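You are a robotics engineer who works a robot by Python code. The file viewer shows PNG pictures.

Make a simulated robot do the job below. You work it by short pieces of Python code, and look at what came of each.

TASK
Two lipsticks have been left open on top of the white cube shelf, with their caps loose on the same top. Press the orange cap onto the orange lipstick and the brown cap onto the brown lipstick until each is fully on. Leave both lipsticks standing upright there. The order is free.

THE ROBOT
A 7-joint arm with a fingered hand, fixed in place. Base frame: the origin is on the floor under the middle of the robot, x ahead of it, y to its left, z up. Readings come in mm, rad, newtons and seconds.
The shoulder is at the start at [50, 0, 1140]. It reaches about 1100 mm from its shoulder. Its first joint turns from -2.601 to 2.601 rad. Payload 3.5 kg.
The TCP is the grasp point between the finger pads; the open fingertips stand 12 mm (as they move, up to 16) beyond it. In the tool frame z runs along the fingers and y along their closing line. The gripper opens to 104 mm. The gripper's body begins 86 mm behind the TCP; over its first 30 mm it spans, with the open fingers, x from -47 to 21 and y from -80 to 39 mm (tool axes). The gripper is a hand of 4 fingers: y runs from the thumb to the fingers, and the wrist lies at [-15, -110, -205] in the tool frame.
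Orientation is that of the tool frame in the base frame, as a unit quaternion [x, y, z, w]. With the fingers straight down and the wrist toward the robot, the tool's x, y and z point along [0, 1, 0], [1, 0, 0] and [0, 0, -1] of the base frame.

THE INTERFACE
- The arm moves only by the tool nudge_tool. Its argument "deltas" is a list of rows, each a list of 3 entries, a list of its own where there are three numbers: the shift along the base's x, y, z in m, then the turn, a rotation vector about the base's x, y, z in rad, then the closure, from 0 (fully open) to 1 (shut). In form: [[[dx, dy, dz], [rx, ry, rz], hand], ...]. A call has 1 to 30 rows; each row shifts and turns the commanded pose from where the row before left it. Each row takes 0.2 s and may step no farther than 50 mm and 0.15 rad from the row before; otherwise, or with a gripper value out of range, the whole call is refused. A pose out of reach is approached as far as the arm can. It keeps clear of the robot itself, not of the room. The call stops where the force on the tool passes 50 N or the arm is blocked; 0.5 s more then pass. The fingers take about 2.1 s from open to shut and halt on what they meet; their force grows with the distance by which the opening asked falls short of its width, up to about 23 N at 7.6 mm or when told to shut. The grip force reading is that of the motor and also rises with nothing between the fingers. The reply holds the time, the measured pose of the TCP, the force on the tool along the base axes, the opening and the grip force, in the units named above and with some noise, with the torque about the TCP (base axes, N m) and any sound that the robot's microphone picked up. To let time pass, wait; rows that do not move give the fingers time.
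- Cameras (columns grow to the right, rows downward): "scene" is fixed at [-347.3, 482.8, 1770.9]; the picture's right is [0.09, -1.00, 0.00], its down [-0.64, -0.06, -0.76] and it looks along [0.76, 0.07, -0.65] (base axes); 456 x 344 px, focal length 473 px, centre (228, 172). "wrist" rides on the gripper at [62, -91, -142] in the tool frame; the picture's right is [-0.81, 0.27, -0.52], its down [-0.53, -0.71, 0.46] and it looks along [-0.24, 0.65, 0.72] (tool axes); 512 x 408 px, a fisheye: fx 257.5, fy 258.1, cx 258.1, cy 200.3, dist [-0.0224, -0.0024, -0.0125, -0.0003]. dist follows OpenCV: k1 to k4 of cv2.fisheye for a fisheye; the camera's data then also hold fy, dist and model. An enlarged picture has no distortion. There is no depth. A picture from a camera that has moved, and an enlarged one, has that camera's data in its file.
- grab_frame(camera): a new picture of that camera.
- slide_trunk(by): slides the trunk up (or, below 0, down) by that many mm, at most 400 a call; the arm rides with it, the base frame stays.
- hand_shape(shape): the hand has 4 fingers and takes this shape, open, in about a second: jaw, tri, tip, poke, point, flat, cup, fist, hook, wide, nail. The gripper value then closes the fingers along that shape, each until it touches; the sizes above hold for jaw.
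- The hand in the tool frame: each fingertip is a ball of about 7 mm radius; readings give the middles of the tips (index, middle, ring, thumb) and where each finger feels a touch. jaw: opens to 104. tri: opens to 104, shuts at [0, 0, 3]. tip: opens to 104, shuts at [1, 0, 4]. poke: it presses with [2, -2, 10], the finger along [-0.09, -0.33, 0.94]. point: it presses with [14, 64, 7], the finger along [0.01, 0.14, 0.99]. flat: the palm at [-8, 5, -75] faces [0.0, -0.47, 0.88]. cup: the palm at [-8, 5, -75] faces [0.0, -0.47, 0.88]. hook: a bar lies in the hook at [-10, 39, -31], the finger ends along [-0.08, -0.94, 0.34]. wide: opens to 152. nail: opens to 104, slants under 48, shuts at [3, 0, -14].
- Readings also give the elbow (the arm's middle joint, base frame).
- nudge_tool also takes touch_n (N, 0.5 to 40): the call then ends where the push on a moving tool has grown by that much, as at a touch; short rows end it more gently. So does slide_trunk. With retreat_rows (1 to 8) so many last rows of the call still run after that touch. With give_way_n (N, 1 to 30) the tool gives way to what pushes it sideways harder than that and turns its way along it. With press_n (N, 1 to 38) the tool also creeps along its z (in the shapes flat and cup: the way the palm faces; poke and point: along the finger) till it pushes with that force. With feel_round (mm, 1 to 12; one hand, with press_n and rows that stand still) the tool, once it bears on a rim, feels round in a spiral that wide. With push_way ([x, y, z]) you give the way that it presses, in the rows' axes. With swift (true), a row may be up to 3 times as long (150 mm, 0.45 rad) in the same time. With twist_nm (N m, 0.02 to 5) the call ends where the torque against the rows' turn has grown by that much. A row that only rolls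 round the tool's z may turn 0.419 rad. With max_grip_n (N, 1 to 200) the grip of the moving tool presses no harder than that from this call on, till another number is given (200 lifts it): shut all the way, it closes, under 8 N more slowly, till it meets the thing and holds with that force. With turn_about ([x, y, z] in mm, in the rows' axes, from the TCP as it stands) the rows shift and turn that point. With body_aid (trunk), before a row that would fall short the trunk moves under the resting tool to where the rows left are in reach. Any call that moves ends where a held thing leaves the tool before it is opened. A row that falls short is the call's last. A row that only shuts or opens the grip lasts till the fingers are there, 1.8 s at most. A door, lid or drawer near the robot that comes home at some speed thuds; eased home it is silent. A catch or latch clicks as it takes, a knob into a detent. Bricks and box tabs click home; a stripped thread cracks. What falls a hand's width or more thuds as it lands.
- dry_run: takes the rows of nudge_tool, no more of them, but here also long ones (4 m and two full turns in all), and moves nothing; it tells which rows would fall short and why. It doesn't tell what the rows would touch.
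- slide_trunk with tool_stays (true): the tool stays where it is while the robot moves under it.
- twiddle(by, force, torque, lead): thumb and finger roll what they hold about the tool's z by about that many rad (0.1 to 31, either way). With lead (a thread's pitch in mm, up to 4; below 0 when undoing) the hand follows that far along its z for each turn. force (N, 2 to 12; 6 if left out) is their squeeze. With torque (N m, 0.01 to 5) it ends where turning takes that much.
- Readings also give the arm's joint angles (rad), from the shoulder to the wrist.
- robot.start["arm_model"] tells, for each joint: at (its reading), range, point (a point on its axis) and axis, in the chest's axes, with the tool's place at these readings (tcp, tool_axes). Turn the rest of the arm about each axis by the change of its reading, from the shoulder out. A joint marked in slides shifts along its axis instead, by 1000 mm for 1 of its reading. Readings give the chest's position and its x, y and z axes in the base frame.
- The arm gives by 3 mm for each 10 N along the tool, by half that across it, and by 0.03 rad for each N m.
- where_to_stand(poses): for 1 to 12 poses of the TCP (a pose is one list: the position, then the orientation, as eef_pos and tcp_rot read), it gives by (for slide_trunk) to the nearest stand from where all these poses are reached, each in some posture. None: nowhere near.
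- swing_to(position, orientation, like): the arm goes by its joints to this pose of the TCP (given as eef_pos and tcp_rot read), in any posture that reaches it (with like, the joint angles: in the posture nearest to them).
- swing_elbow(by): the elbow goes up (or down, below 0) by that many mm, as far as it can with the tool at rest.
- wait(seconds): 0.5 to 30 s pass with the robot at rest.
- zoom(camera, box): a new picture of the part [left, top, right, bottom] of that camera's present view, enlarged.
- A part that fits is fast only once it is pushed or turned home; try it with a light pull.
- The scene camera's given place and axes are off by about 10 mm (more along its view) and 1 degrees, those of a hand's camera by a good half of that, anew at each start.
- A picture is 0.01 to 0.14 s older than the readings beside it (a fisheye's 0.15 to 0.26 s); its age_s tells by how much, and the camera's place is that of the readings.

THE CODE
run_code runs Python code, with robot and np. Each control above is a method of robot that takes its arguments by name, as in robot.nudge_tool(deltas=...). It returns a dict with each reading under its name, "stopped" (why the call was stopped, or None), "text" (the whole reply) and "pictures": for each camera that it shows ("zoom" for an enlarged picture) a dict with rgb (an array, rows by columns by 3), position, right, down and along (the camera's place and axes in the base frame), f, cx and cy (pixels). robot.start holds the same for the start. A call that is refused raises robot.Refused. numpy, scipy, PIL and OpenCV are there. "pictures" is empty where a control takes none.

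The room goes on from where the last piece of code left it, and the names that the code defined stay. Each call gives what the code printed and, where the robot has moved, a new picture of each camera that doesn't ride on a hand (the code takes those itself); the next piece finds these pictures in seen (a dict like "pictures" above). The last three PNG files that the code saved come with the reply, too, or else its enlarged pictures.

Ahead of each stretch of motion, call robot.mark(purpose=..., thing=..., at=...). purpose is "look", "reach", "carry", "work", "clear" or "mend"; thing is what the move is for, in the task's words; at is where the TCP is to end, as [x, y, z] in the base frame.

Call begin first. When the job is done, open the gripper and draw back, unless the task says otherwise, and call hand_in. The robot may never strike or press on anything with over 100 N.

Request:
begin()

```text
The code runs in /workdir/runs/start0.
time: 0.0
eef_pos: [372.5, 300.8, 1321.4]
tcp_rot: [0.707, 0.707, 0.0, 0.0]
ft_force: [-0.2, 1.0, 0.8]
torque: [0.03, -0.01, 0.03]
grip_width: 103.5
grip_force: 0.0
shape: jaw
fingertips: [[6.3, 58.3, 2.8], [-11.1, 58.7, 3.8], [-27.5, 59.3, 0.2], [0.1, -59.4, 1.3]]
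joint angles: [-0.929, 2.4, 0.063, 0.063, -0.539, -1.923, 0.614]
elbow: [221.9, 231.0, 1454.3]
trunk travel left (down, up): [-625.0, 85.0]
chest position: [-1.3, 1.5, 1139.1]
chest axes: [[1.0, 0.0, 0.0008], [0.0, 1.0, -0.0008], [-0.0008, 0.0008, 1.0]]
at 0 s; pictures: scene
```

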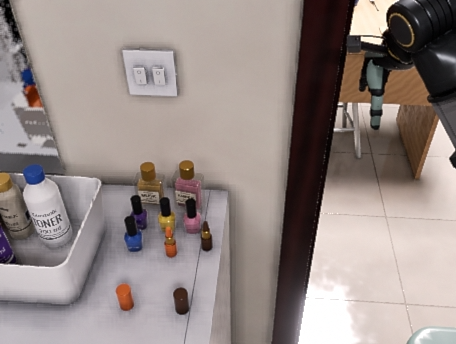

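```python
import numpy as np, cv2
from PIL import Image
print({k:v for k,v in robot.start.items() if k not in('pictures','text')})
p=robot.start['pictures']['scene']
print({k:v for k,v in p.items() if k!='rgb'})
z=robot.zoom(camera='scene',box=[100,195,240,330])
Image.fromarray(z['pictures']['zoom']['rgb']).save('z1.png')
print({k:v for k,v in z['pictures']['zoom'].items() if k!='rgb'}, z['pictures']['zoom']['rgb'].shape)
w=robot.grab_frame(camera='wrist')
print({k:v for k,v in w['pictures']['wrist'].items() if k!='rgb'})
Image.fromarray(w['pictures']['wrist']['rgb']).save('w.png')
Image.fromarray(p['rgb']).resize((1368,1032),Image.LANCZOS).save('s.png')
```

```text
{'stopped': None, 'time': 0.0, 'eef_pos': [372.5, 300.8, 1321.4], 'tcp_rot': [0.707, 0.707, 0.0, 0.0], 'ft_force': [-0.2, 1.0, 0.8], 'torque': [0.03, -0.01, 0.03], 'grip_width': 103.5, 'grip_force': 0.0, 'shape': 'jaw', 'fingertips': [[6.3, 58.3, 2.8], [-11.1, 58.7, 3.8], [-27.5, 59.3, 0.2], [0.1, -59.4, 1.3]], 'joint angles': [-0.929, 2.4, 0.063, 0.063, -0.539, -1.923, 0.614], 'elbow': [221.9, 231.0, 1454.3], 'trunk travel left (down, up)': [-625.0, 85.0], 'chest position': [-1.3, 1.5, 1139.1], 'chest axes': [[1.0, 0.0, 0.0008], [0.0, 1.0, -0.0008], [-0.0008, 0.0008, 1.0]], 'arm_model': {'at': [-0.92904, 2.39965, 0.06336, 0.06336, -0.53931, -1.92353, 0.61488], 'range': [[-2.56563, 2.56563], [0.66323, 2.40855], [0.0, 0.24435], [0.0, 0.24435], [-2.86234, 2.86234], [-2.00713, 2.00713], [-3.00197, 3.00197]], 'point': [[50.8, -0.8, -129.4], [50.9, -1.0, 0.6], [190.0, 184.7, 253.8], [223.7, 229.7, 315.2], [223.7, 229.7, 315.2], [264.2, 283.8, 388.9], [303.3, 283.8, 337.0]], 'axis': [[-0.0008, 0.0008, -1.0], [0.801, -0.5986, -0.0011], [0.405, 0.5406, 0.7373], [0.405, 0.5406, 0.7373], [0.405, 0.5406, 0.7373], [0.461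, -0.8172, 0.346], [0.6011, 0.0007, -0.7992]], 'slides': [False, False, True, True, False, False, False], 'tcp': [374.5, 299.0, 183.6], 'tool_axes': [[0.0001, 1.0, 0.0009], [1.0, -0.0001, -0.0009], [-0.0009, 0.0009, -1.0]]}}
{'position': array([-347.3,  482.8, 1770.9]), 'right': array([ 0.0896, -0.996 ,  0.    ]), 'down': array([-0.6442, -0.0579, -0.7626]), 'along': array([ 0.7596,  0.0683, -0.6468]), 'f': 472.6, 'cx': 228.0, 'cy': 172.0, 'age_s': 0.026}
{'position': array([-347.3,  482.8, 1770.9]), 'right': array([ 0.0896, -0.996 ,  0.    ]), 'down': array([-0.6442, -0.0579, -0.7626]), 'along': array([ 0.7596,  0.0683, -0.6468]), 'f': 1204.2, 'cx': 375.8, 'cy': -58.6, 'age_s': 0.026} (344, 456, 3)
{'position': array([ 283.4,  363.1, 1465.5]), 'right': array([ 0.2734, -0.81  ,  0.5188]), 'down': array([-0.7132, -0.5326, -0.4558]), 'along': array([ 0.6455, -0.2454, -0.7233]), 'f': 257.5, 'cx': 258.1, 'cy': 200.3, 'fy': 258.1, 'dist': array([-0.0224, -0.0024, -0.0125, -0.0003]), 'model': 'fisheye', 'age_s': 0.205}
at 0 s; pictures: z1.png, w.png, s.png
```

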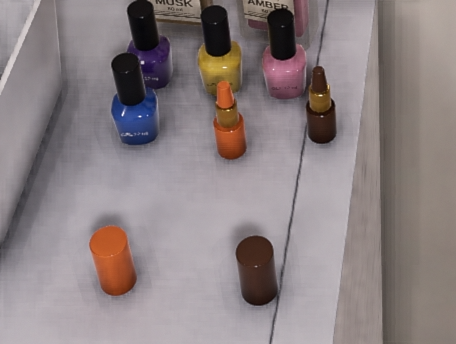

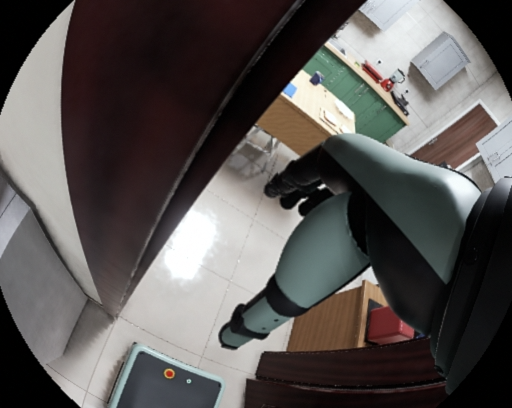

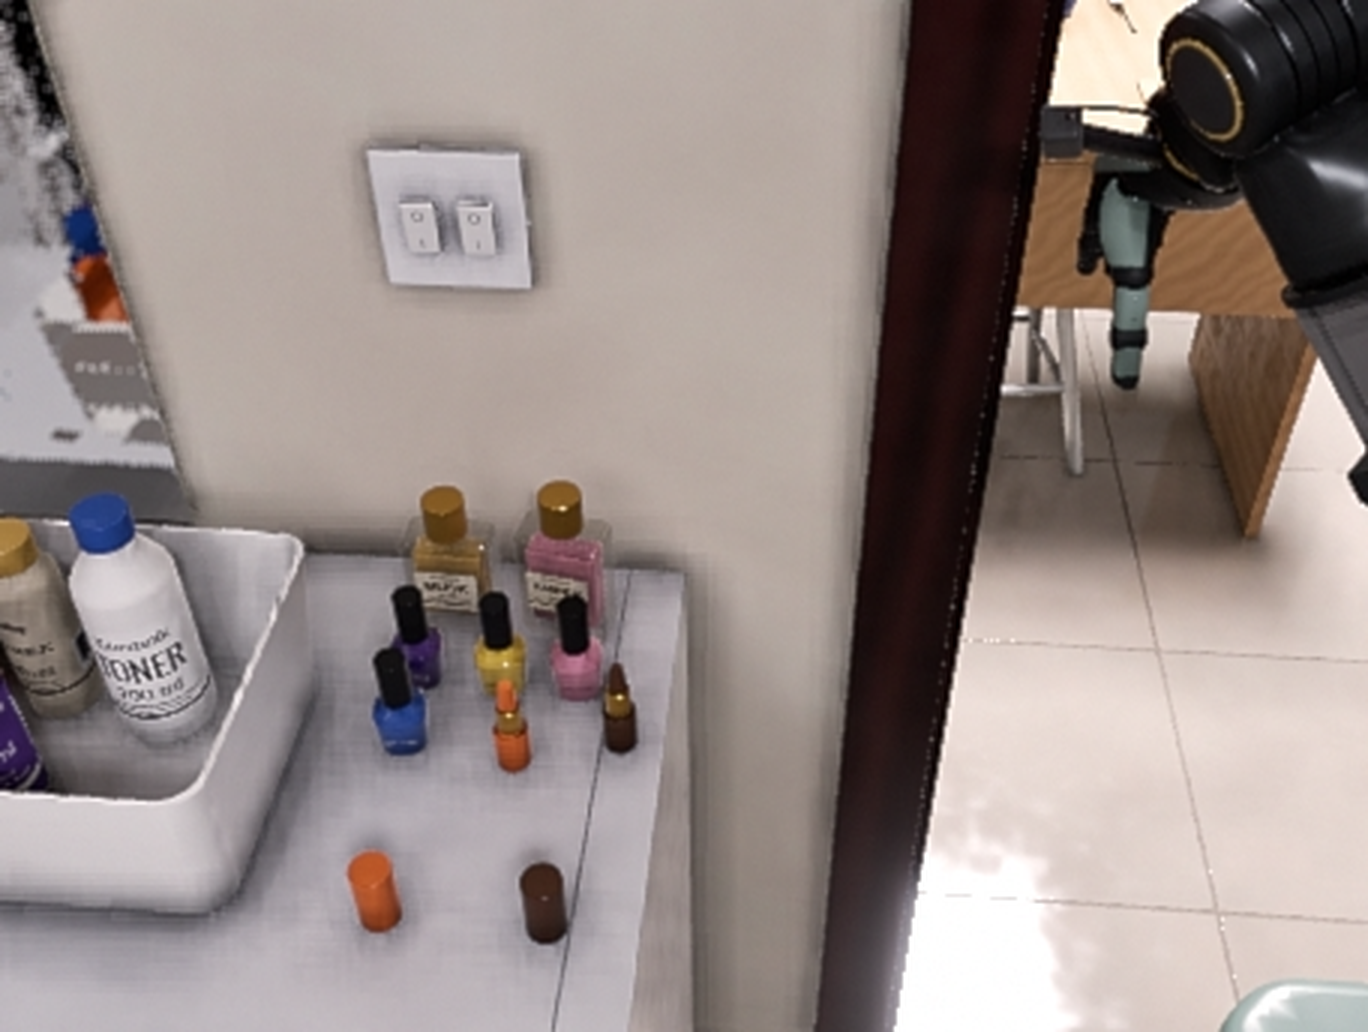

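```python
from scipy.spatial.transform import Rotation as Rot
def ray(p,u,v):
    if p.get('model')=='fisheye':
        K=np.array([[p['f'],0,p['cx']],[0,p['fy'],p['cy']],[0,0,1.]])
        x,y=(u-p['cx'])/p['f'],(v-p['cy'])/p['fy']
        td=np.hypot(x,y); th=td; k=p['dist']
        for _ in range(30):
            th=td/(1+k[0]*th**2+k[1]*th**4+k[2]*th**6+k[3]*th**8)
        d=np.array([np.sin(th)*x/max(td,1e-9),np.sin(th)*y/max(td,1e-9),np.cos(th)])
    else:
        d=np.array([(u-p['cx'])/p['f'],(v-p['cy'])/p['f'],1.])
    r=d[0]*p['right']+d[1]*p['down']+d[2]*p['along']
    return r/np.linalg.norm(r)
def proj(p,P):
    q=np.array(P,float)-p['position']
    x,y,z=q@p['right'],q@p['down'],q@p['along']
    if p.get('model')=='fisheye':
        r=np.hypot(x,y); th=np.arctan2(r,z);k=p['dist']
        td=th*(1+k[0]*th**2+k[1]*th**4+k[2]*th**6+k[3]*th**8)
        return np.array([p['cx']+p['f']*td*x/r,p['cy']+p['fy']*td*y/r])
    return np.array([p['cx']+p['f']*x/z,p['cy']+p['f']*y/z])
def onz(p,u,v,z):
    r=ray(p,u,v); return p['position']+r*(z-p['position'][2])/r[2]
def tri(obs):
    A=np.zeros((3,3));b=np.zeros(3)
    for p,u,v in obs:
        r=ray(p,u,v);M=np.eye(3)-np.outer(r,r);A+=M;b+=M@p['position']
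    X=np.linalg.solve(A,b)
    return X,[np.round(proj(p,X)-[u,v],1) for p,u,v in obs]
def save(p,n,s=1):
    im=Image.fromarray(p['rgb']); im.resize((int(im.width*s),int(im.height*s)),Image.LANCZOS).save(n)
S0=p; W0=w['pictures']['wrist']
save(W0,'w.png',2.5)
for zz in (1000,1100,1150,1200):
    print(zz,[np.round(onz(S0,u,v,zz)) for u,v in [(126,305),(182,309),(171,253),(207,246),(228,191),(211,343),(101,184)]])
np.set_printoptions(precision=1,suppress=True)
for u,v in [(112,315),(85,300),(63,355),(135,342),(225,378)]: print(u,v,onz(W0,u,v,0))
a=robot.zoom(camera='wrist',box=[0,180,200,400])['pictures']['zoom']; save(a,'a.png',2)
```

```text
1000 [array([ 153.,  722., 1000.]), array([ 154.,  615., 1000.]), array([ 286.,  660., 1000.]), array([ 311.,  587., 1000.]), array([ 488.,  558., 1000.]), array([  90.,  552., 1000.]), array([ 485.,  870., 1000.])]
1100 [array([  88.,  691., 1100.]), array([  89.,  598., 1100.]), array([ 204.,  637., 1100.]), array([ 226.,  573., 1100.]), array([ 379.,  548., 1100.]), array([  33.,  543., 1100.]), array([ 377.,  820., 1100.])]
1150 [array([  56.,  675., 1150.]), array([  56.,  589., 1150.]), array([ 163.,  625., 1150.]), array([ 183.,  567., 1150.]), array([ 325.,  543., 1150.]), array([   5.,  539., 1150.]), array([ 323.,  795., 1150.])]
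1200 [array([  23.,  660., 1200.]), array([  24.,  580., 1200.]), array([ 121.,  614., 1200.]), array([ 141.,  560., 1200.]), array([ 271.,  538., 1200.]), array([ -24.,  534., 1200.]), array([ 269.,  769., 1200.])]
112 315 [346.4 398.2   0. ]
85 300 [333.7 566.5   0. ]
63 355 [-30.8 552.8   0. ]
135 342 [274.3 225.3   0. ]
225 378 [ 283.1 -335.8    0. ]
at 0 s; pictures: w.png, a.png
```

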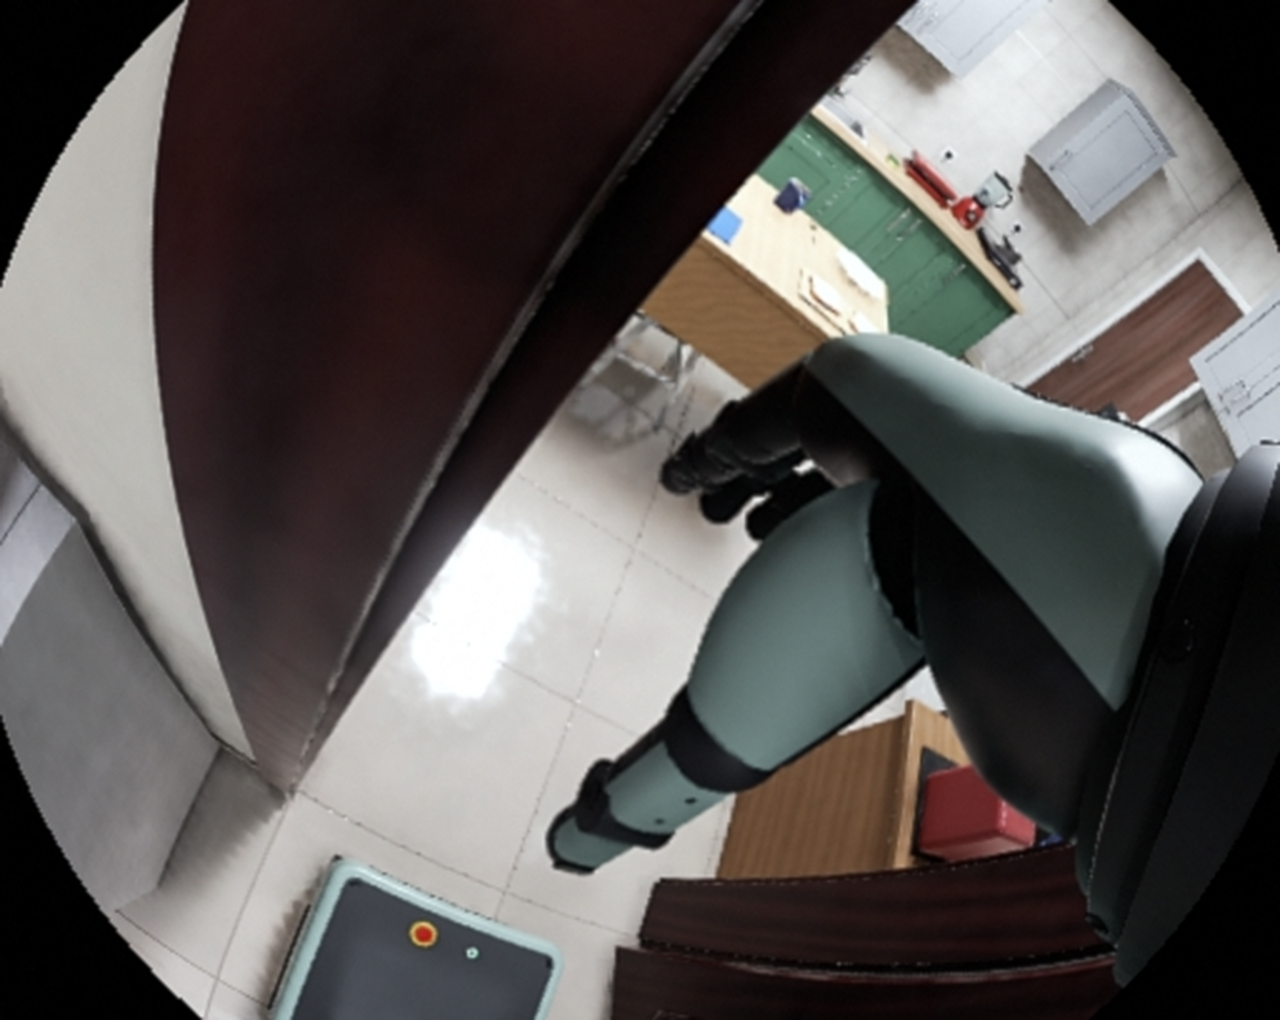

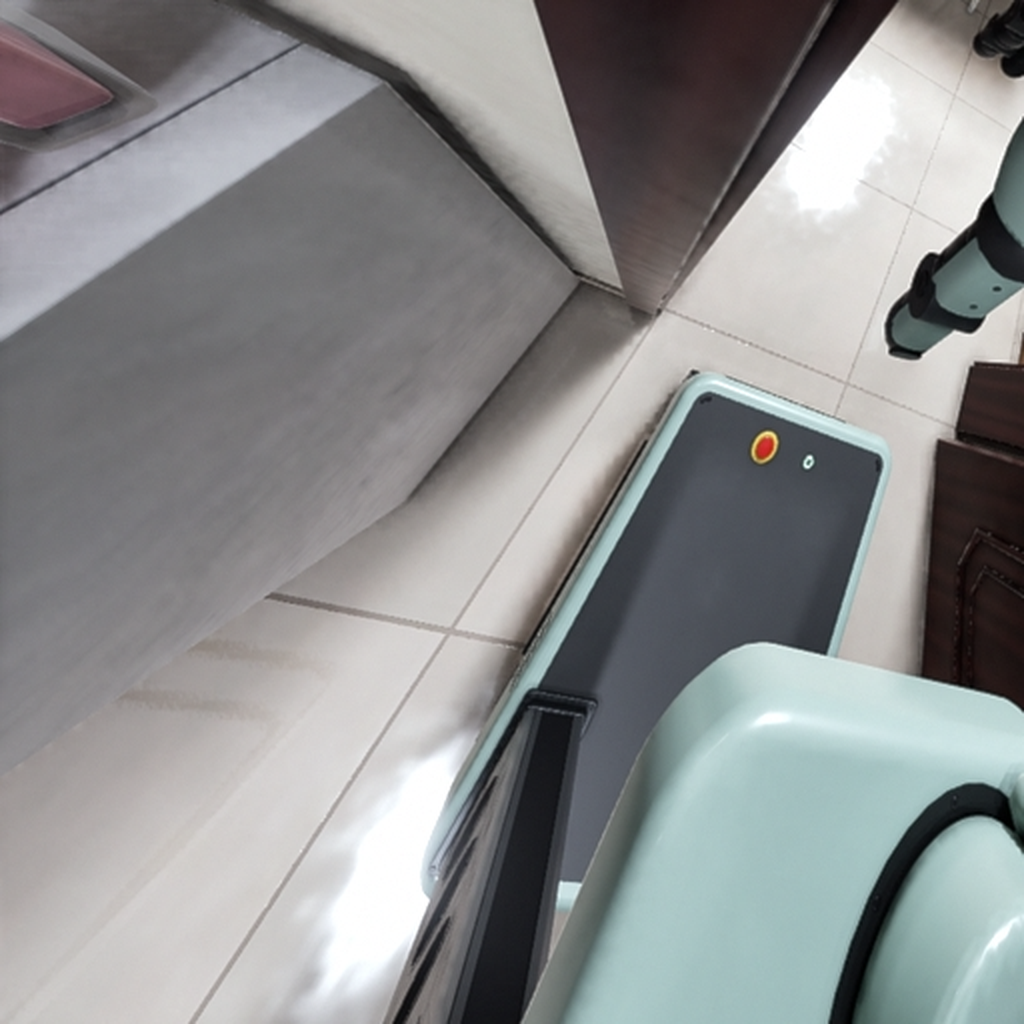

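```python
print({k:v for k,v in a.items() if k!='rgb'},a['rgb'].shape)
print(tri([(a,386/2,82/2),(S0,228.3,191)]))
print(tri([(a,303/2,44/2),(S0,209.7,190)]))
for u,v in [(578,281),(408,500),(655,313),(625,300)]: print(onz(a,u/2,v/2,0))
zs=[]
for i,b in enumerate([[150,205,226,263],[105,270,205,330]]):
    q=robot.zoom(camera='scene',box=b)['pictures']['zoom']; zs.append(q); save(q,f'z{i}.png',2.5)
b=robot.zoom(camera='wrist',box=[0,130,70,300])['pictures']['zoom']; save(b,'b.png',2)
```

```text
{'position': array([ 283.4,  363.1, 1465.5]), 'right': array([ 0.3, -0.8,  0.5]), 'down': array([-0.7, -0.5, -0.5]), 'along': array([ 0.6, -0.2, -0.7]), 'f': 224.4, 'cx': 481.0, 'cy': 30.6, 'age_s': 0.205} (512, 512, 3)
(array([ 345.1,  544.7, 1131.9]), [array([0.2, 0.3]), array([-0.1, -0.1])])
(array([ 344.9,  582.1, 1131.7]), [array([0.2, 0.3]), array([-0.1, -0.1])])
[349. 560.   0.]
[-31.9 552.4   0. ]
[347.5 373.9   0. ]
[349.1 449.    0. ]
at 0 s; pictures: z0.png, z1.png, b.png
```

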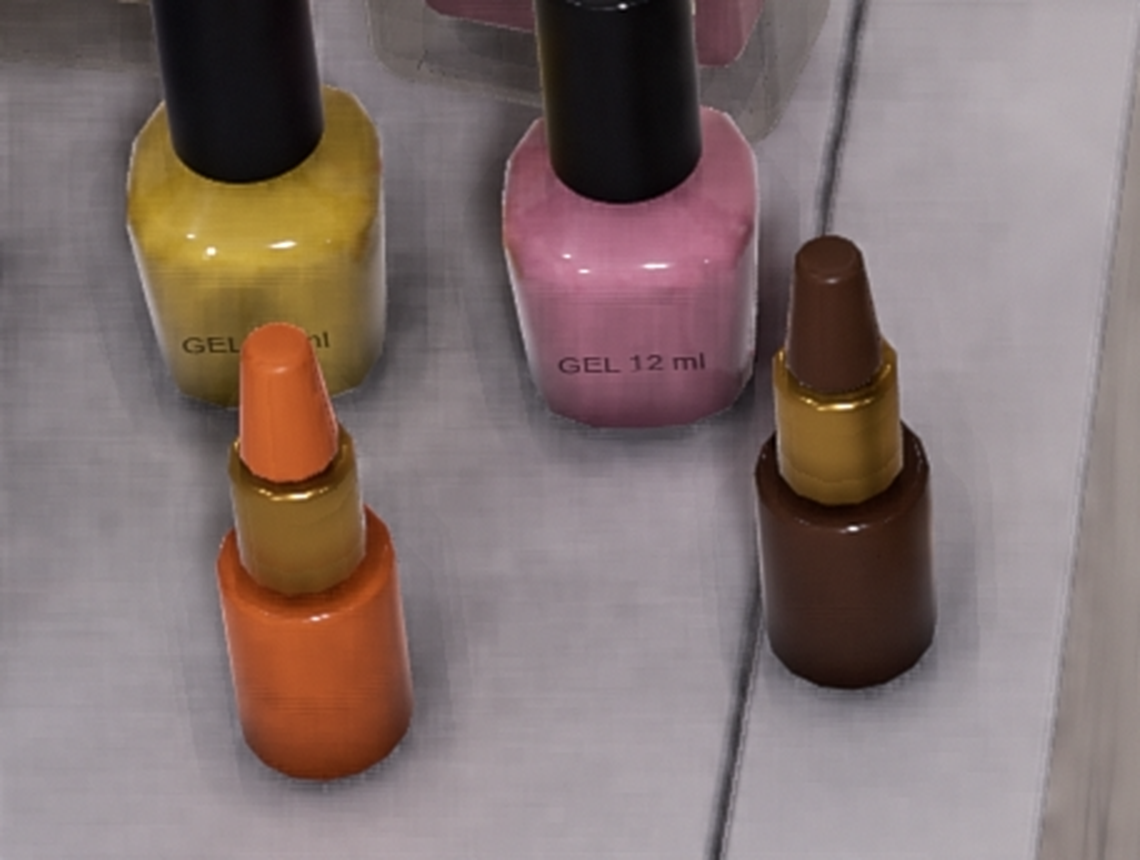

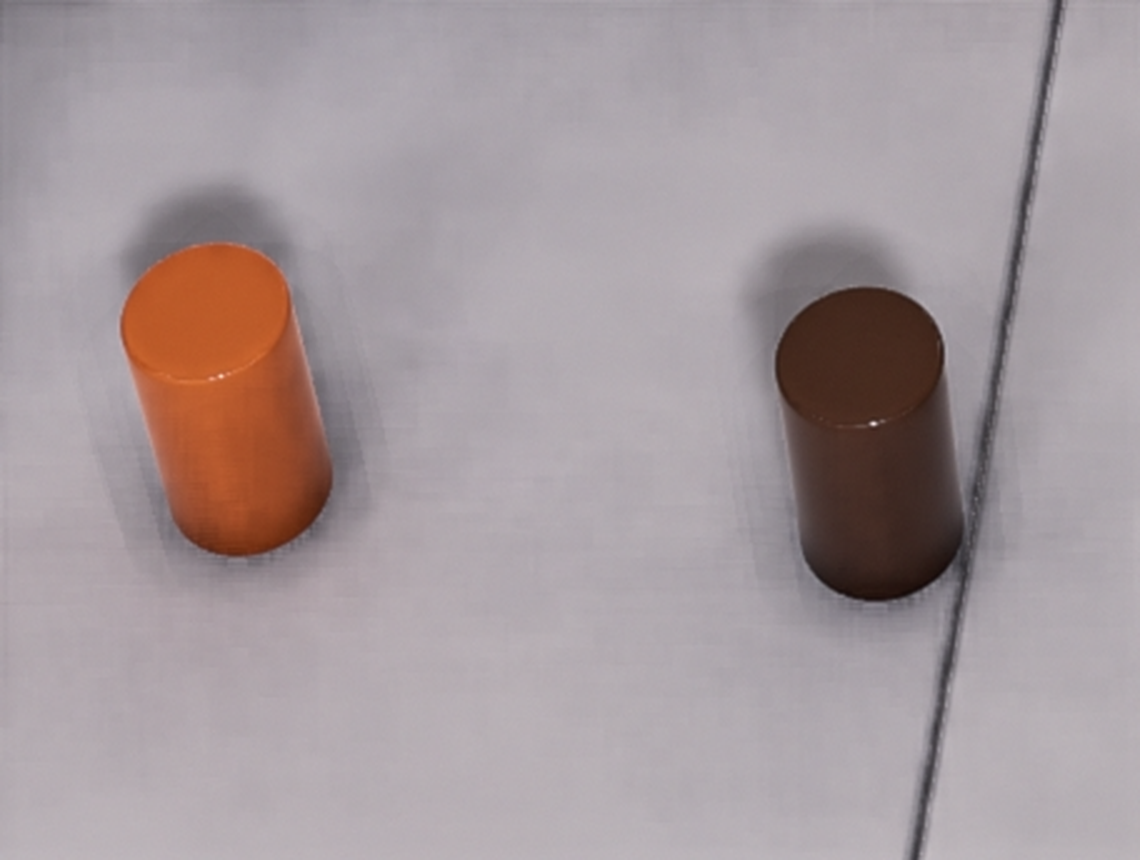

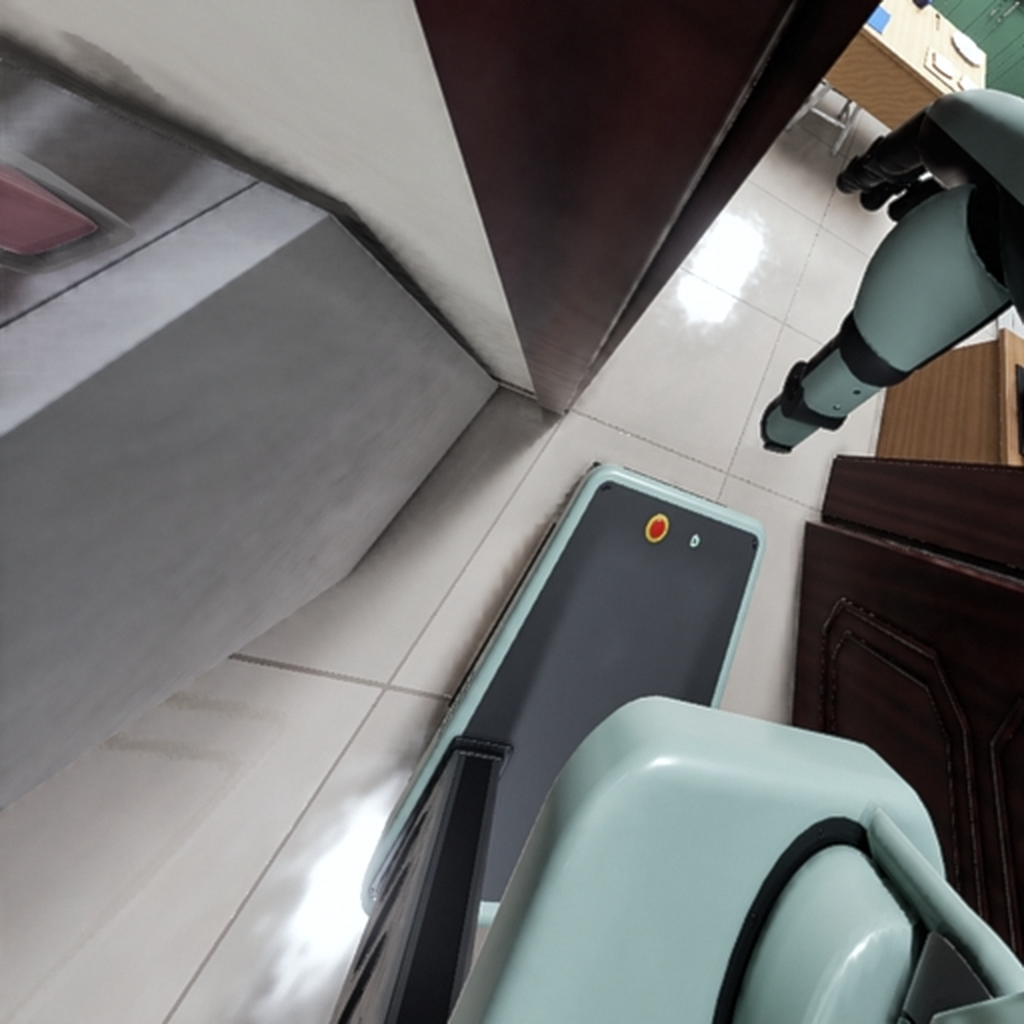

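```python
ZT=1128
def hgt(p,u,v,xy):
    r=ray(p,u,v);o=p['position'];t=((np.array(xy[:2])-o[:2])@r[:2])/(r[:2]@r[:2]);return o+t*r
def wid(p,P,px): return px*((P-p['position'])@p['along'])/p['f']
for n,q,base,pts,ws in [('olip',zs[0],(326,708),[(308,558),(292,455),(277,343)],[172,128,70]),('blip',zs[0],(850,618),[(843,468),(836,365),(829,258)],[172,124,68]),('ocap',zs[1],(251,485),[(206,312)],[165]),('bcap',zs[1],(882,530),[(860,357)],[166])]:
    B=onz(q,base[0]/2.5,base[1]/2.5,ZT);print(n,B)
    for (u,v),w_ in zip(pts,ws):
        H=hgt(q,u/2.5,v/2.5,B);print('   ',H,H[2]-ZT,wid(q,H,w_/2.5))
Z=z['pictures']['zoom']
for n,base,top in [('blue',(138,130),(125,60)),('purple',(152,76),(140,6)),('yellow',(221,83),(214,13)),('pink',(285,86),(280,16))]:
    B=onz(Z,*base,ZT);print(n,B,hgt(Z,*top,B)-[0,0,ZT])
for n,base,top in [('musk',(152,202),(147.5,167)),('amber',(189,205),(186.5,165)),('tray fr',(73,300),(66,264)),('toner',(57,235),(33,171))]:
    B=onz(S0,*base,ZT);print(n,B,hgt(S0,*top,B)-[0,0,ZT])
print(onz(S0,101,180,ZT+90),onz(S0,66,264,ZT+90))
def onx(p,u,v,x):
    r=ray(p,u,v); return p['position']+r*(x-p['position'][0])/r[0]
print('switch',onx(S0,123,49,345),onx(S0,177,96,345))
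print('frame',onx(S0,303,0,340),onx(S0,352,0,340),onx(S0,273,343,340))
print(robot.start['arm_model'])
```

```text
olip [ 181.2  629.5 1128. ]
    [ 181.2  629.6 1154.6] 26.59624639650565 19.885336561763886
    [ 181.1  630.  1172.3] 44.30933453047646 14.58803103943749
    [ 181.   630.2 1191. ] 62.95604905025357 7.857087716819925
blip [ 200.5  569.6 1128. ]
    [ 200.5  569.7 1154.6] 26.602447102312 20.144560104102805
    [ 200.4  570.  1172.3] 44.26407093498665 14.320401204047071
    [ 200.4  570.2 1190.1] 62.09567081424484 7.741063443632104
ocap [  70.3  680.5 1128. ]
    [  70.1  681.  1168.1] 40.078019831733855 22.06740426173911
bcap [  71.   592.3 1128. ]
    [  70.9  592.7 1168. ] 40.011593047606766 22.035901937431422
blue [ 190.5  697.5 1128. ] [190.7 697.2  69.7]
purple [ 241.9  699.7 1128. ] [242.  699.5  70.1]
yellow [ 239.6  648.2 1128. ] [239.9 647.3  69.9]
pink [ 240.8  601.6 1128. ] [240.8 601.6  70. ]
musk [ 304.   690.7 1128. ] [304.3 689.7  88.8]
amber [ 302.2  617.3 1128. ] [302.4 616.5 100.6]
tray fr [  71.4  768.5 1128. ] [ 75.7 762.1  85.5]
toner [ 203.6  844.4 1128. ] [202.1 846.6 153.3]
[ 260.   763.5 1218. ] [  72.3  759.8 1218. ]
switch [ 345.   715.2 1428.8] [ 345.   632.9 1345.7]
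frame [ 340.   436.  1519.2] [ 340.   366.7 1521.5] [340.  421.8 585.6]
{'at': [-0.92904, 2.39965, 0.06336, 0.06336, -0.53931, -1.92353, 0.61488], 'range': [[-2.56563, 2.56563], [0.66323, 2.40855], [0.0, 0.24435], [0.0, 0.24435], [-2.86234, 2.86234], [-2.00713, 2.00713], [-3.00197, 3.00197]], 'point': [[50.8, -0.8, -129.4], [50.9, -1.0, 0.6], [190.0, 184.7, 253.8], [223.7, 229.7, 315.2], [223.7, 229.7, 315.2], [264.2, 283.8, 388.9], [303.3, 283.8, 337.0]], 'axis': [[-0.0008, 0.0008, -1.0], [0.801, -0.5986, -0.0011], [0.405, 0.5406, 0.7373], [0.405, 0.5406, 0.7373], [0.405, 0.5406, 0.7373], [0.461, -0.8172, 0.346], [0.6011, 0.0007, -0.7992]], 'slides': [False, False, True, True, False, False, False], 'tcp': [374.5, 299.0, 183.6], 'tool_axes': [[0.0001, 1.0, 0.0009], [1.0, -0.0001, -0.0009], [-0.0009, 0.0009, -1.0]]}
at 0 s; pictures: none, as the robot has not moved
```

```python
from scipy.interpolate import CubicSpline, PchipInterpolator
def Rpsi(psi):
    c,s=np.cos(np.radians(psi)),np.sin(np.radians(psi))
    y=np.array([c,s,0]);zz=np.array([0,0,-1.]);return Rot.from_matrix(np.column_stack([np.cross(y,zz),y,zz]))
def path(way,n):
    # way: list of (t,x,y,z,psi,closure); smooth ease in/out
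    way=np.array(way,float);f=PchipInterpolator(way[:,0],way[:,1:])
    s=np.linspace(0,1,n+1); s=0.5*s+0.5*(3*s*s-2*s**3)
    P=f(way[0,0]+s*(way[-1,0]-way[0,0]))
    rows=[[list((P[i+1,:3]-P[i,:3])/1000),[0,0,float(np.radians(P[i+1,3]-P[i,3]))],float(np.clip(P[i+1,4],0,1))] for i in range(n)]
    return rows,P
way=[(0,372.5,300.8,1321.4,0,0),(1,275,312,1285,3,0.3),(2,195,400,1272,35,0.45),(3,115,520,1265,72,0.45),(3.6,85,565,1258,90,0.45)]
rows,P=path(way,18)
for q in P:
    R=Rpsi(q[3]);wr=q[:3]+R.apply([-15,-110,-205]);d=wr-[50,0,1140]
    pts=[q[:3]+R.apply(v) for v in ([24,74,0],[-47,74,0],[24,39,-90],[85,-91,-142],[24,0,0])]
    cl=min(np.hypot(max(340-p_[0],0),max(367-p_[1],0)) for p_ in pts)
    print(q,wr,round(np.linalg.norm(d)),round(np.degrees(np.arctan2(d[2],np.hypot(*d[:2])))),round(cl))
print(max(np.linalg.norm(r[0]) for r in rows),max(abs(r[1][2]) for r in rows))
print(robot.dry_run(deltas=rows)['text'])
```

```text
[ 372.5  300.8 1321.4    0.     0. ] [ 262.5  285.8 1526.4] 525 47 42
[ 360.3  301.  1315.9    0.     0. ] [ 250.3  285.9 1520.9] 517 47 42
[ 345.2  301.7 1309.3    0.2    0.1] [ 235.3  286.3 1514.3] 506 48 41
[ 328.   303.2 1302.2    0.6    0.2] [ 218.2  287.  1507.2] 495 48 39
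[ 309.2  305.6 1295.     1.3    0.2] [ 199.5  288.2 1500. ] 485 48 36
[ 289.4  309.  1288.6    2.2    0.3] [ 180.   289.8 1493.6] 475 48 31
[ 269.2  313.9 1283.8    3.6    0.3] [ 160.4  292.  1488.8] 468 48 25
[ 249.4  327.9 1279.9    8.7    0.4] [ 143.   296.5 1484.9] 464 48 21
[ 230.1  351.  1276.6   17.4    0.4] [ 129.6  303.9 1481.6] 464 47 46
[ 210.7  378.5 1273.9   27.5    0.4] [ 120.1  314.5 1478.9] 468 46 42
[ 191.   405.2 1271.6   36.7    0.5] [ 111.8  327.4 1476.6] 474 45 62
[ 170.2  434.5 1269.7   45.8    0.5] [ 104.2  345.2 1474.7] 484 44 85
[ 149.7  465.8 1268.3   55.     0.5] [  98.9  367.1 1473.3] 498 42 109
[ 131.4  494.5 1266.9   63.6    0.5] [  96.   389.3 1471.9] 514 40 134
[ 116.7  517.5 1265.2   71.1    0.5] [  95.2  408.6 1470.2] 527 39 155
[ 105.4  534.4 1263.4   77.3    0.5] [  95.9  423.8 1468.4] 538 38 173
[  96.5  547.8 1261.4   82.5    0.5] [  97.1  436.8 1466.4] 547 37 187
[  89.8  557.9 1259.5   86.8    0.5] [  98.5  447.2 1464.5] 555 36 199
[  85.   565.  1258.    90.     0.5] [ 100.  455. 1463.] 560 35 208
0.03738690670173481 0.17626329797179244
would fall short: row 6 (row 6: joint 2, 6 at its end (1 is at the shoulder); short by 11.0 mm and 0.017 rad; another posture of the arm reaches the last pose; with body_aid the robot looks for a place from which the rows are in reach)
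fingertips at the last pose, as now bent (base frame): [[80.0, 622.0, 1257.0], [97.0, 623.0, 1256.0], [114.0, 623.0, 1260.0], [86.0, 505.0, 1258.0]]
at 0 s; pictures: scene
```

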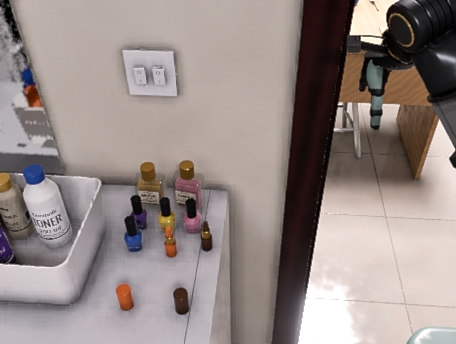

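```python
way=[(0,372.5,300.8,1321.4,0,0),(1,258,305,1245,2,0.4),(2,185,395,1235,35,0.45),(3,110,505,1235,72,0.45),(3.6,80,560,1235,90,0.45)]
rows,P=path(way,22)
for q in P:
    R=Rpsi(q[3]);wr=q[:3]+R.apply([-15,-110,-205]);d=wr-[50,0,1140]
    pts=[q[:3]+R.apply(v) for v in ([24,74,0],[-47,74,0],[24,39,-90],[85,-91,-142],[24,0,0])]
    cl=min(np.hypot(max(340-p_[0],0),max(367-p_[1],0)) for p_ in pts)
    print(q,wr,round(np.linalg.norm(d)),round(np.degrees(np.arctan2(d[2],np.hypot(*d[:2])))),round(cl))
print(max(np.linalg.norm(r[0]) for r in rows),max(abs(r[1][2]) for r in rows))
print(robot.dry_run(deltas=rows)['text'])
```

```text
[ 372.5  300.8 1321.4    0.     0. ] [ 262.5  285.8 1526.4] 525 47 42
[ 360.1  300.8 1311.3    0.     0.1] [ 250.1  285.8 1516.3] 513 47 42
[ 345.4  301.  1299.4    0.1    0.1] [ 235.4  285.8 1504.4] 499 47 42
[ 329.   301.3 1286.3    0.2    0.2] [ 219.   285.8 1491.3] 483 47 41
[ 311.3  301.8 1273.     0.5    0.3] [ 201.5  285.9 1478. ] 468 46 41
[ 293.1  302.6 1260.7    0.9    0.3] [ 183.4  285.9 1465.7] 453 46 39
[ 275.   303.7 1250.8    1.4    0.4] [ 165.4  286.  1455.8] 441 46 38
[ 257.7  305.  1244.9    2.     0.4] [ 148.3  286.2 1449.9] 433 46 37
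[ 241.7  311.9 1241.8    4.7    0.4] [ 133.3  288.  1446.8] 429 46 36
[ 227.   327.7 1239.    10.6    0.4] [ 121.6  292.8 1444. ] 428 45 45
[ 213.1  349.4 1236.9   18.5    0.4] [ 113.6  300.1 1441.9] 430 45 57
[ 199.2  373.2 1235.5   27.2    0.4] [ 108.3  309.6 1440.5] 435 44 54
[ 184.7  395.4 1235.    35.1    0.5] [ 103.4  319.8 1440. ] 442 43 68
[ 169.1  416.6 1235.    42.5    0.5] [  98.1  331.3 1440. ] 450 42 85
[ 153.2  439.  1235.    50.1    0.5] [  94.1  345.  1440. ] 459 41 103
[ 138.1  461.1 1235.    57.5    0.5] [  91.5  360.3 1440. ] 471 40 123
[ 124.4  481.9 1235.    64.4    0.5] [  90.3  376.2 1440. ] 483 38 141
[ 112.8  500.4 1235.    70.5    0.5] [  90.1  391.7 1440. ] 495 37 158
[ 103.4  516.3 1235.    75.7    0.5] [  90.8  406.  1440. ] 506 36 173
[  95.5  530.2 1235.    80.3    0.5] [  91.7  419.3 1440. ] 517 35 186
[  89.   542.1 1235.    84.2    0.5] [  92.8  431.2 1440. ] 527 35 197
[  83.9  552.1 1235.    87.4    0.5] [  94.   441.5 1440. ] 536 34 206
[  80.   560.  1235.    90.     0.5] [  95.  450. 1440.] 543 34 213
0.027644001521943483 0.151458114849919
every row is in reach
fingertips at the last pose, as now bent (base frame): [[75.0, 617.0, 1234.0], [92.0, 618.0, 1233.0], [109.0, 618.0, 1237.0], [81.0, 500.0, 1235.0]]
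at 0 s; pictures: scene
```

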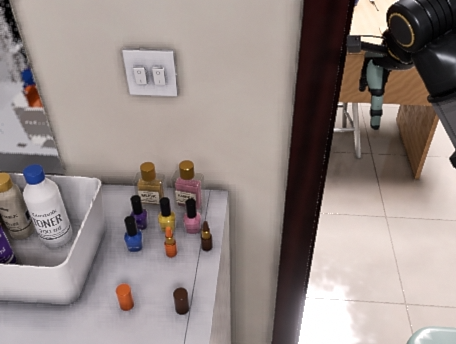

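```python
robot.mark(purpose='reach',thing='brown cap',at=[71,592,1158])
r=robot.hand_shape(shape='tri');print(r['text'])
rows,P=path(way,24)
r=robot.nudge_tool(deltas=rows);print(r['text'])
W1=robot.grab_frame(camera='wrist')['pictures']['wrist'];save(W1,'w.png',2.5)
S1=robot.grab_frame(camera='scene')['pictures']['scene'];save(S1,'s.png',2.5)
r1=r
```

```text
time: 0.9
eef_pos: [372.6, 301.0, 1321.8]
tcp_rot: [0.707, 0.707, 0.0, 0.001]
ft_force: [-0.5, 0.2, -0.3]
torque: [0.01, -0.02, 0.0]
grip_width: 102.0
grip_force: 0.1
shape: tri
fingertips: [[8.9, 57.8, 3.0], [-9.0, 58.9, 3.6], [-24.4, -6.9, -50.1], [0.1, -59.4, 1.3]]
joint angles: [-0.93, 2.4, 0.063, 0.063, -0.541, -1.923, 0.614]
elbow: [221.9, 231.0, 1454.3]
trunk travel left (down, up): [-625.0, 85.0]
chest position: [-1.3, 1.5, 1139.1]
chest axes: [[1.0, 0.0, 0.0008], [0.0, 1.0, -0.0008], [-0.0008, 0.0008, 1.0]]
time: 6.8
eef_pos: [80.7, 559.2, 1235.6]
tcp_rot: [0.001, 1.0, -0.001, 0.003]
ft_force: [0.5, -0.2, 0.7]
torque: [-0.02, -0.02, 0.02]
grip_width: 57.6
grip_force: 0.2
shape: tri
fingertips: [[9.1, 35.9, 3.6], [-7.8, 36.3, 3.8], [-26.1, -6.8, -54.4], [0.6, -36.0, 2.7]]
joint angles: [-1.47, 2.162, 0.072, 0.072, 0.058, -1.522, -0.086]
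elbow: [89.1, 365.2, 1387.6]
joints allow a turn about the tool's z of: [1.396, -0.873]
trunk travel left (down, up): [-625.0, 85.0]
chest position: [-1.6, 1.7, 1139.1]
chest axes: [[1.0, 0.0, 0.001], [0.0, 1.0, -0.0011], [-0.001, 0.0011, 1.0]]
at 7 s; pictures: scene, w.png, s.png
```

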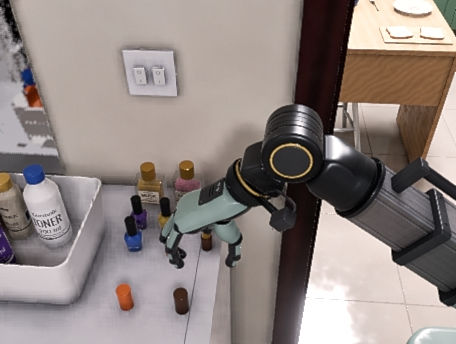

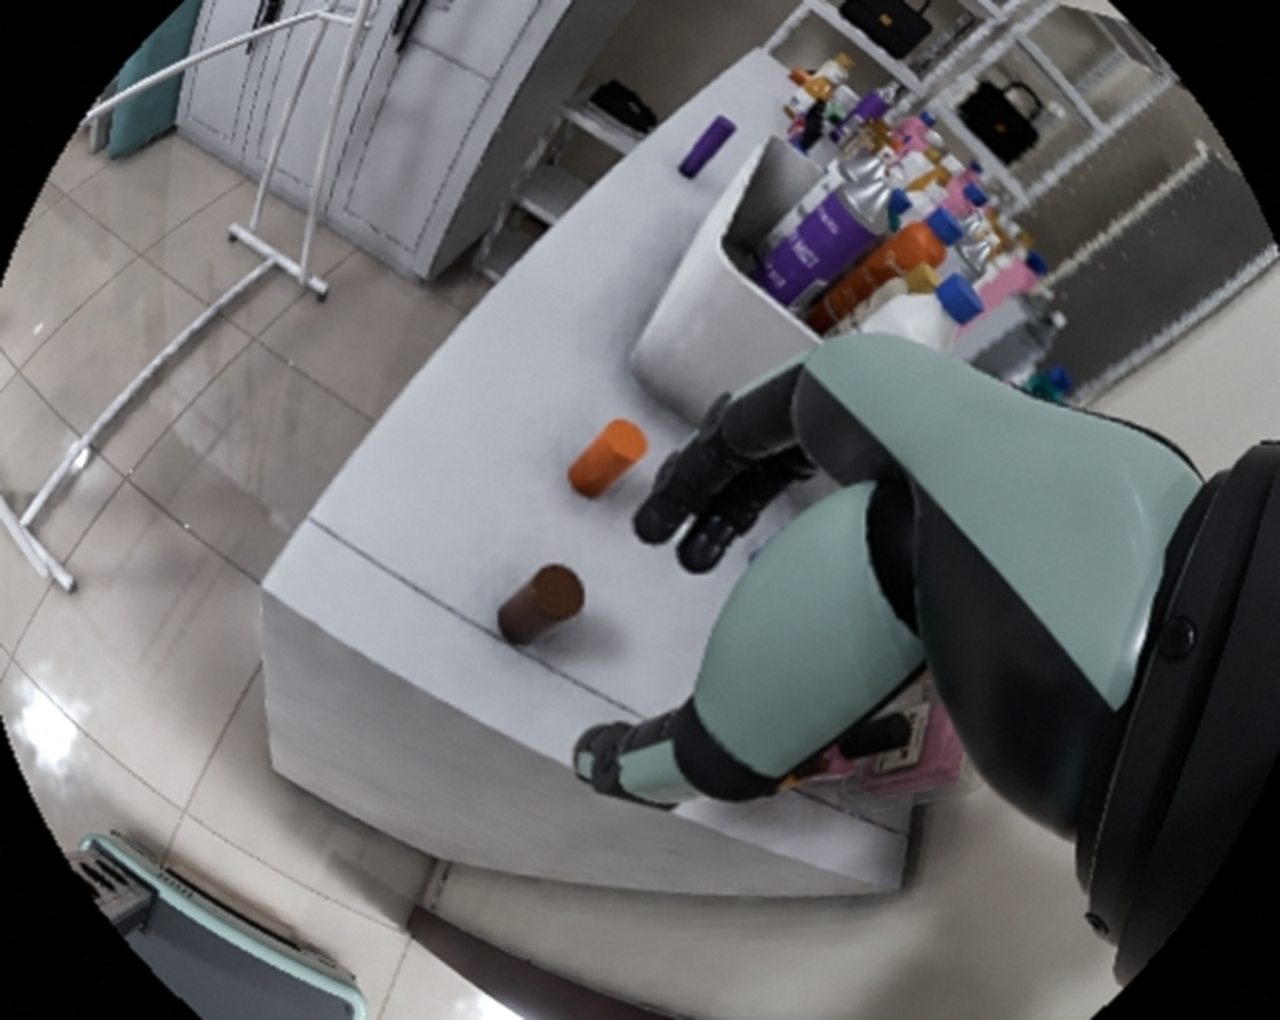

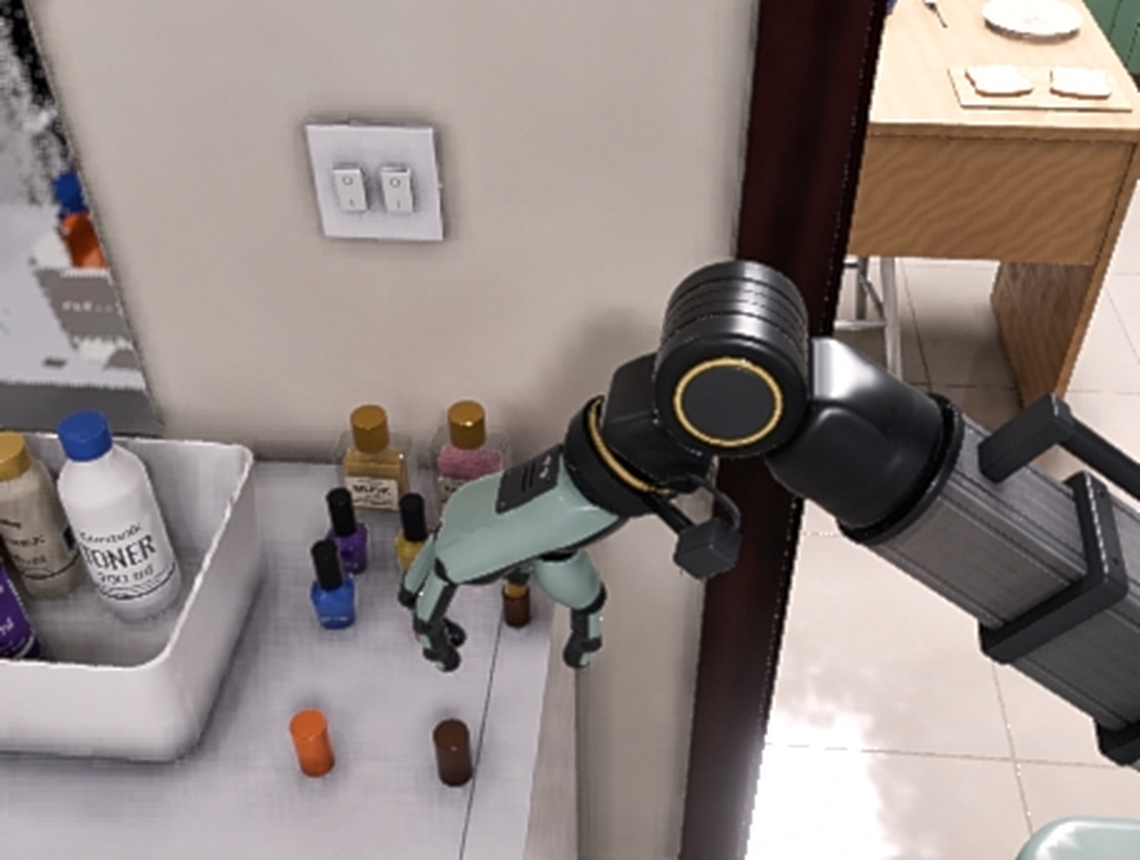

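```python
def tool(r): return np.array(r['eef_pos'],float),Rot.from_quat(r['tcp_rot'])
def tips(r):
    t,R=tool(r);return t+R.apply(np.array(r['fingertips']))
def zoom(cam,box): return robot.zoom(camera=cam,box=[int(b) for b in box])['pictures']['zoom']
def show(p,n,pts=(),s=2):
    im=np.array(Image.fromarray(p['rgb']).resize((int(p['rgb'].shape[1]*s),int(p['rgb'].shape[0]*s)),Image.LANCZOS))
    for P_,rad in pts:
        u=proj(p,P_)*s; d=(np.array(P_)-p['position'])@p['along']
        cv2.circle(im,(int(u[0]),int(u[1])),2,(0,255,0),-1)
        if rad: cv2.circle(im,(int(u[0]),int(u[1])),int(rad*p['f']/d*s),(0,255,0),1)
    Image.fromarray(im).save(n)
T=tips(r1);print(T)
A1=zoom('wrist',[180,160,330,330]);show(A1,'a.png',[(t,7) for t in T]+[([71,592.3,1168],0),([70.2,680.8,1168],0)])
B1=zoom('scene',[160,225,250,290]);show(B1,'b.png',[(t,7) for t in T],2.5)
print({k:v for k,v in A1.items() if k!='rgb'})
```

```text
[[  71.7  595.1 1231.9]
 [  88.6  595.5 1231.8]
 [ 106.5  552.5 1290.2]
 [  80.   523.2 1233. ]]
{'position': array([  18.8,  469. , 1378.7]), 'right': array([0.8, 0.3, 0.5]), 'down': array([ 0.5, -0.7, -0.5]), 'along': array([ 0.2,  0.6, -0.7]), 'f': 692.8, 'cx': 266.0, 'cy': 112.7, 'age_s': 0.225}
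at 7 s; pictures: a.png, b.png
```

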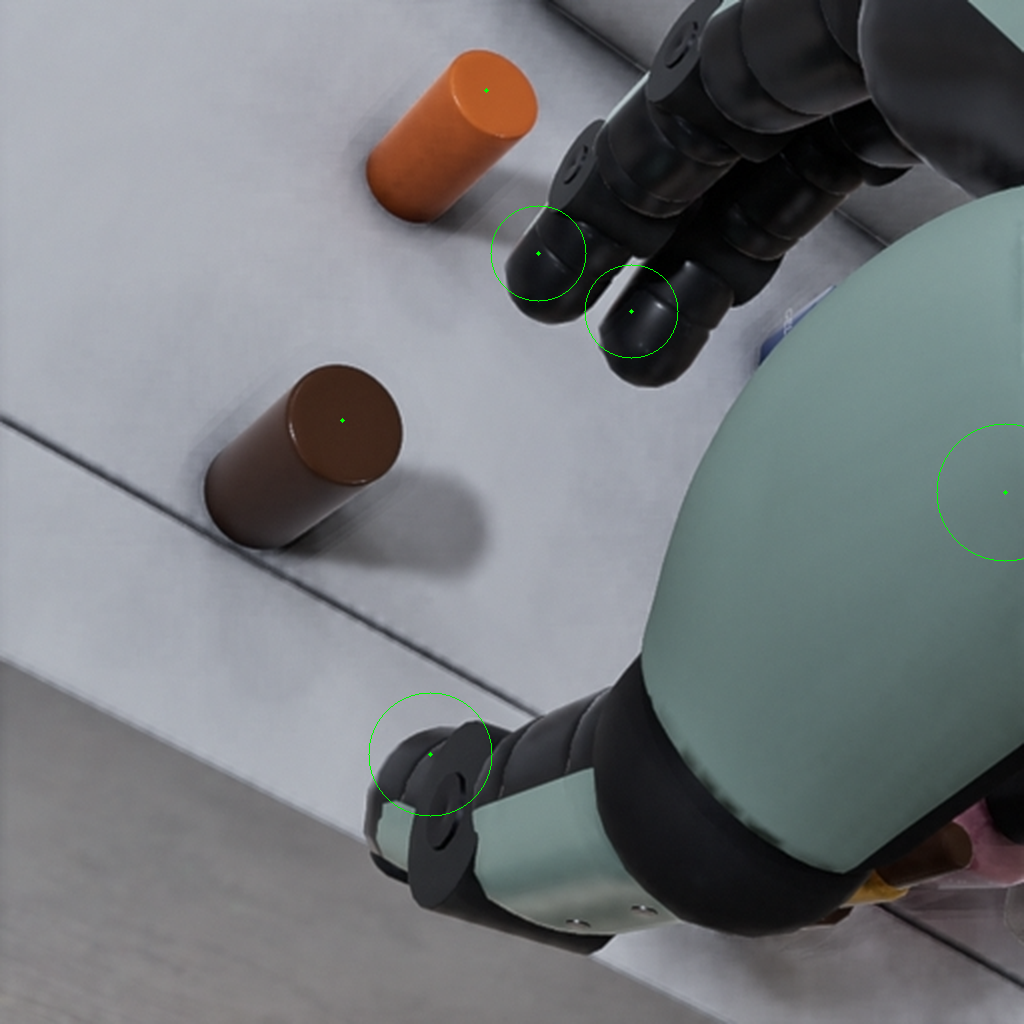

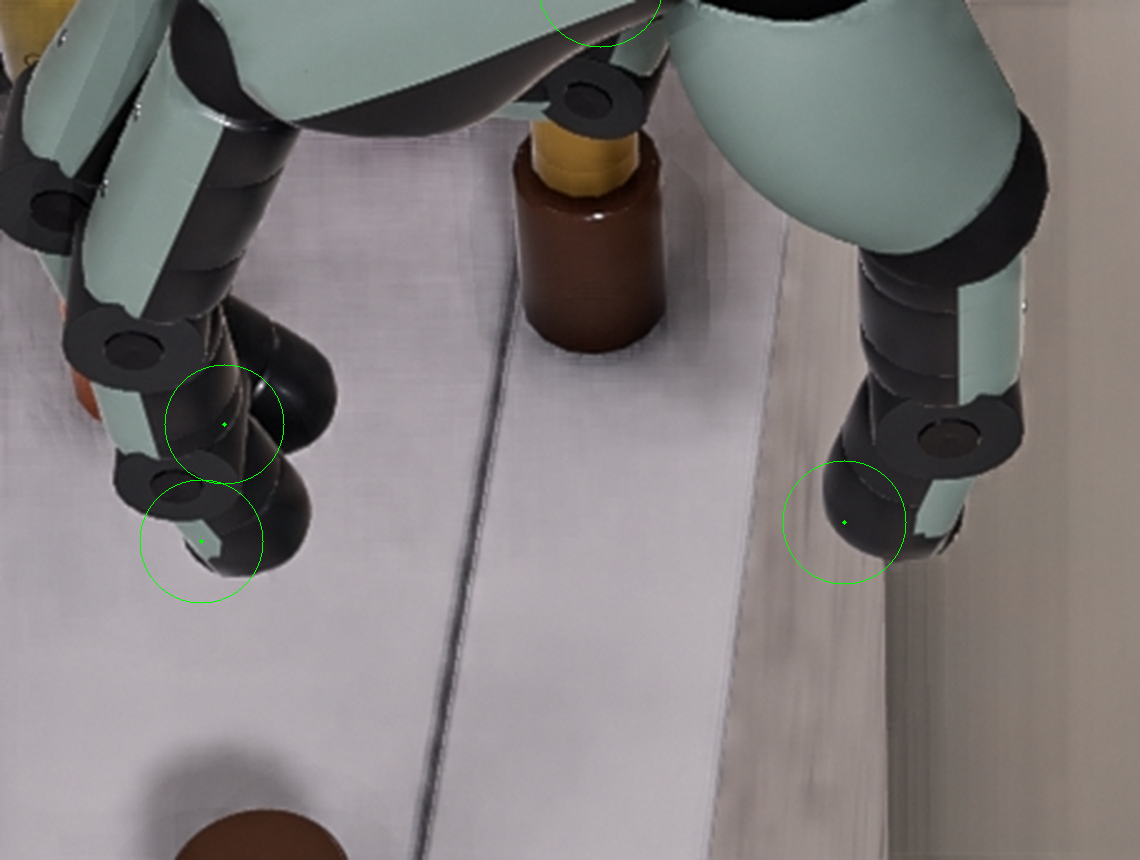

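```python
C1=zoom('wrist',[90,190,150,250]);show(C1,'a.png')
D1=zoom('wrist',[310,300,380,370]);show(D1,'b.png')
E1=zoom('scene',[75,160,135,215]);show(E1,'c.png',s=2)
```

```text
at 7 s; pictures: a.png, b.png, c.png
```

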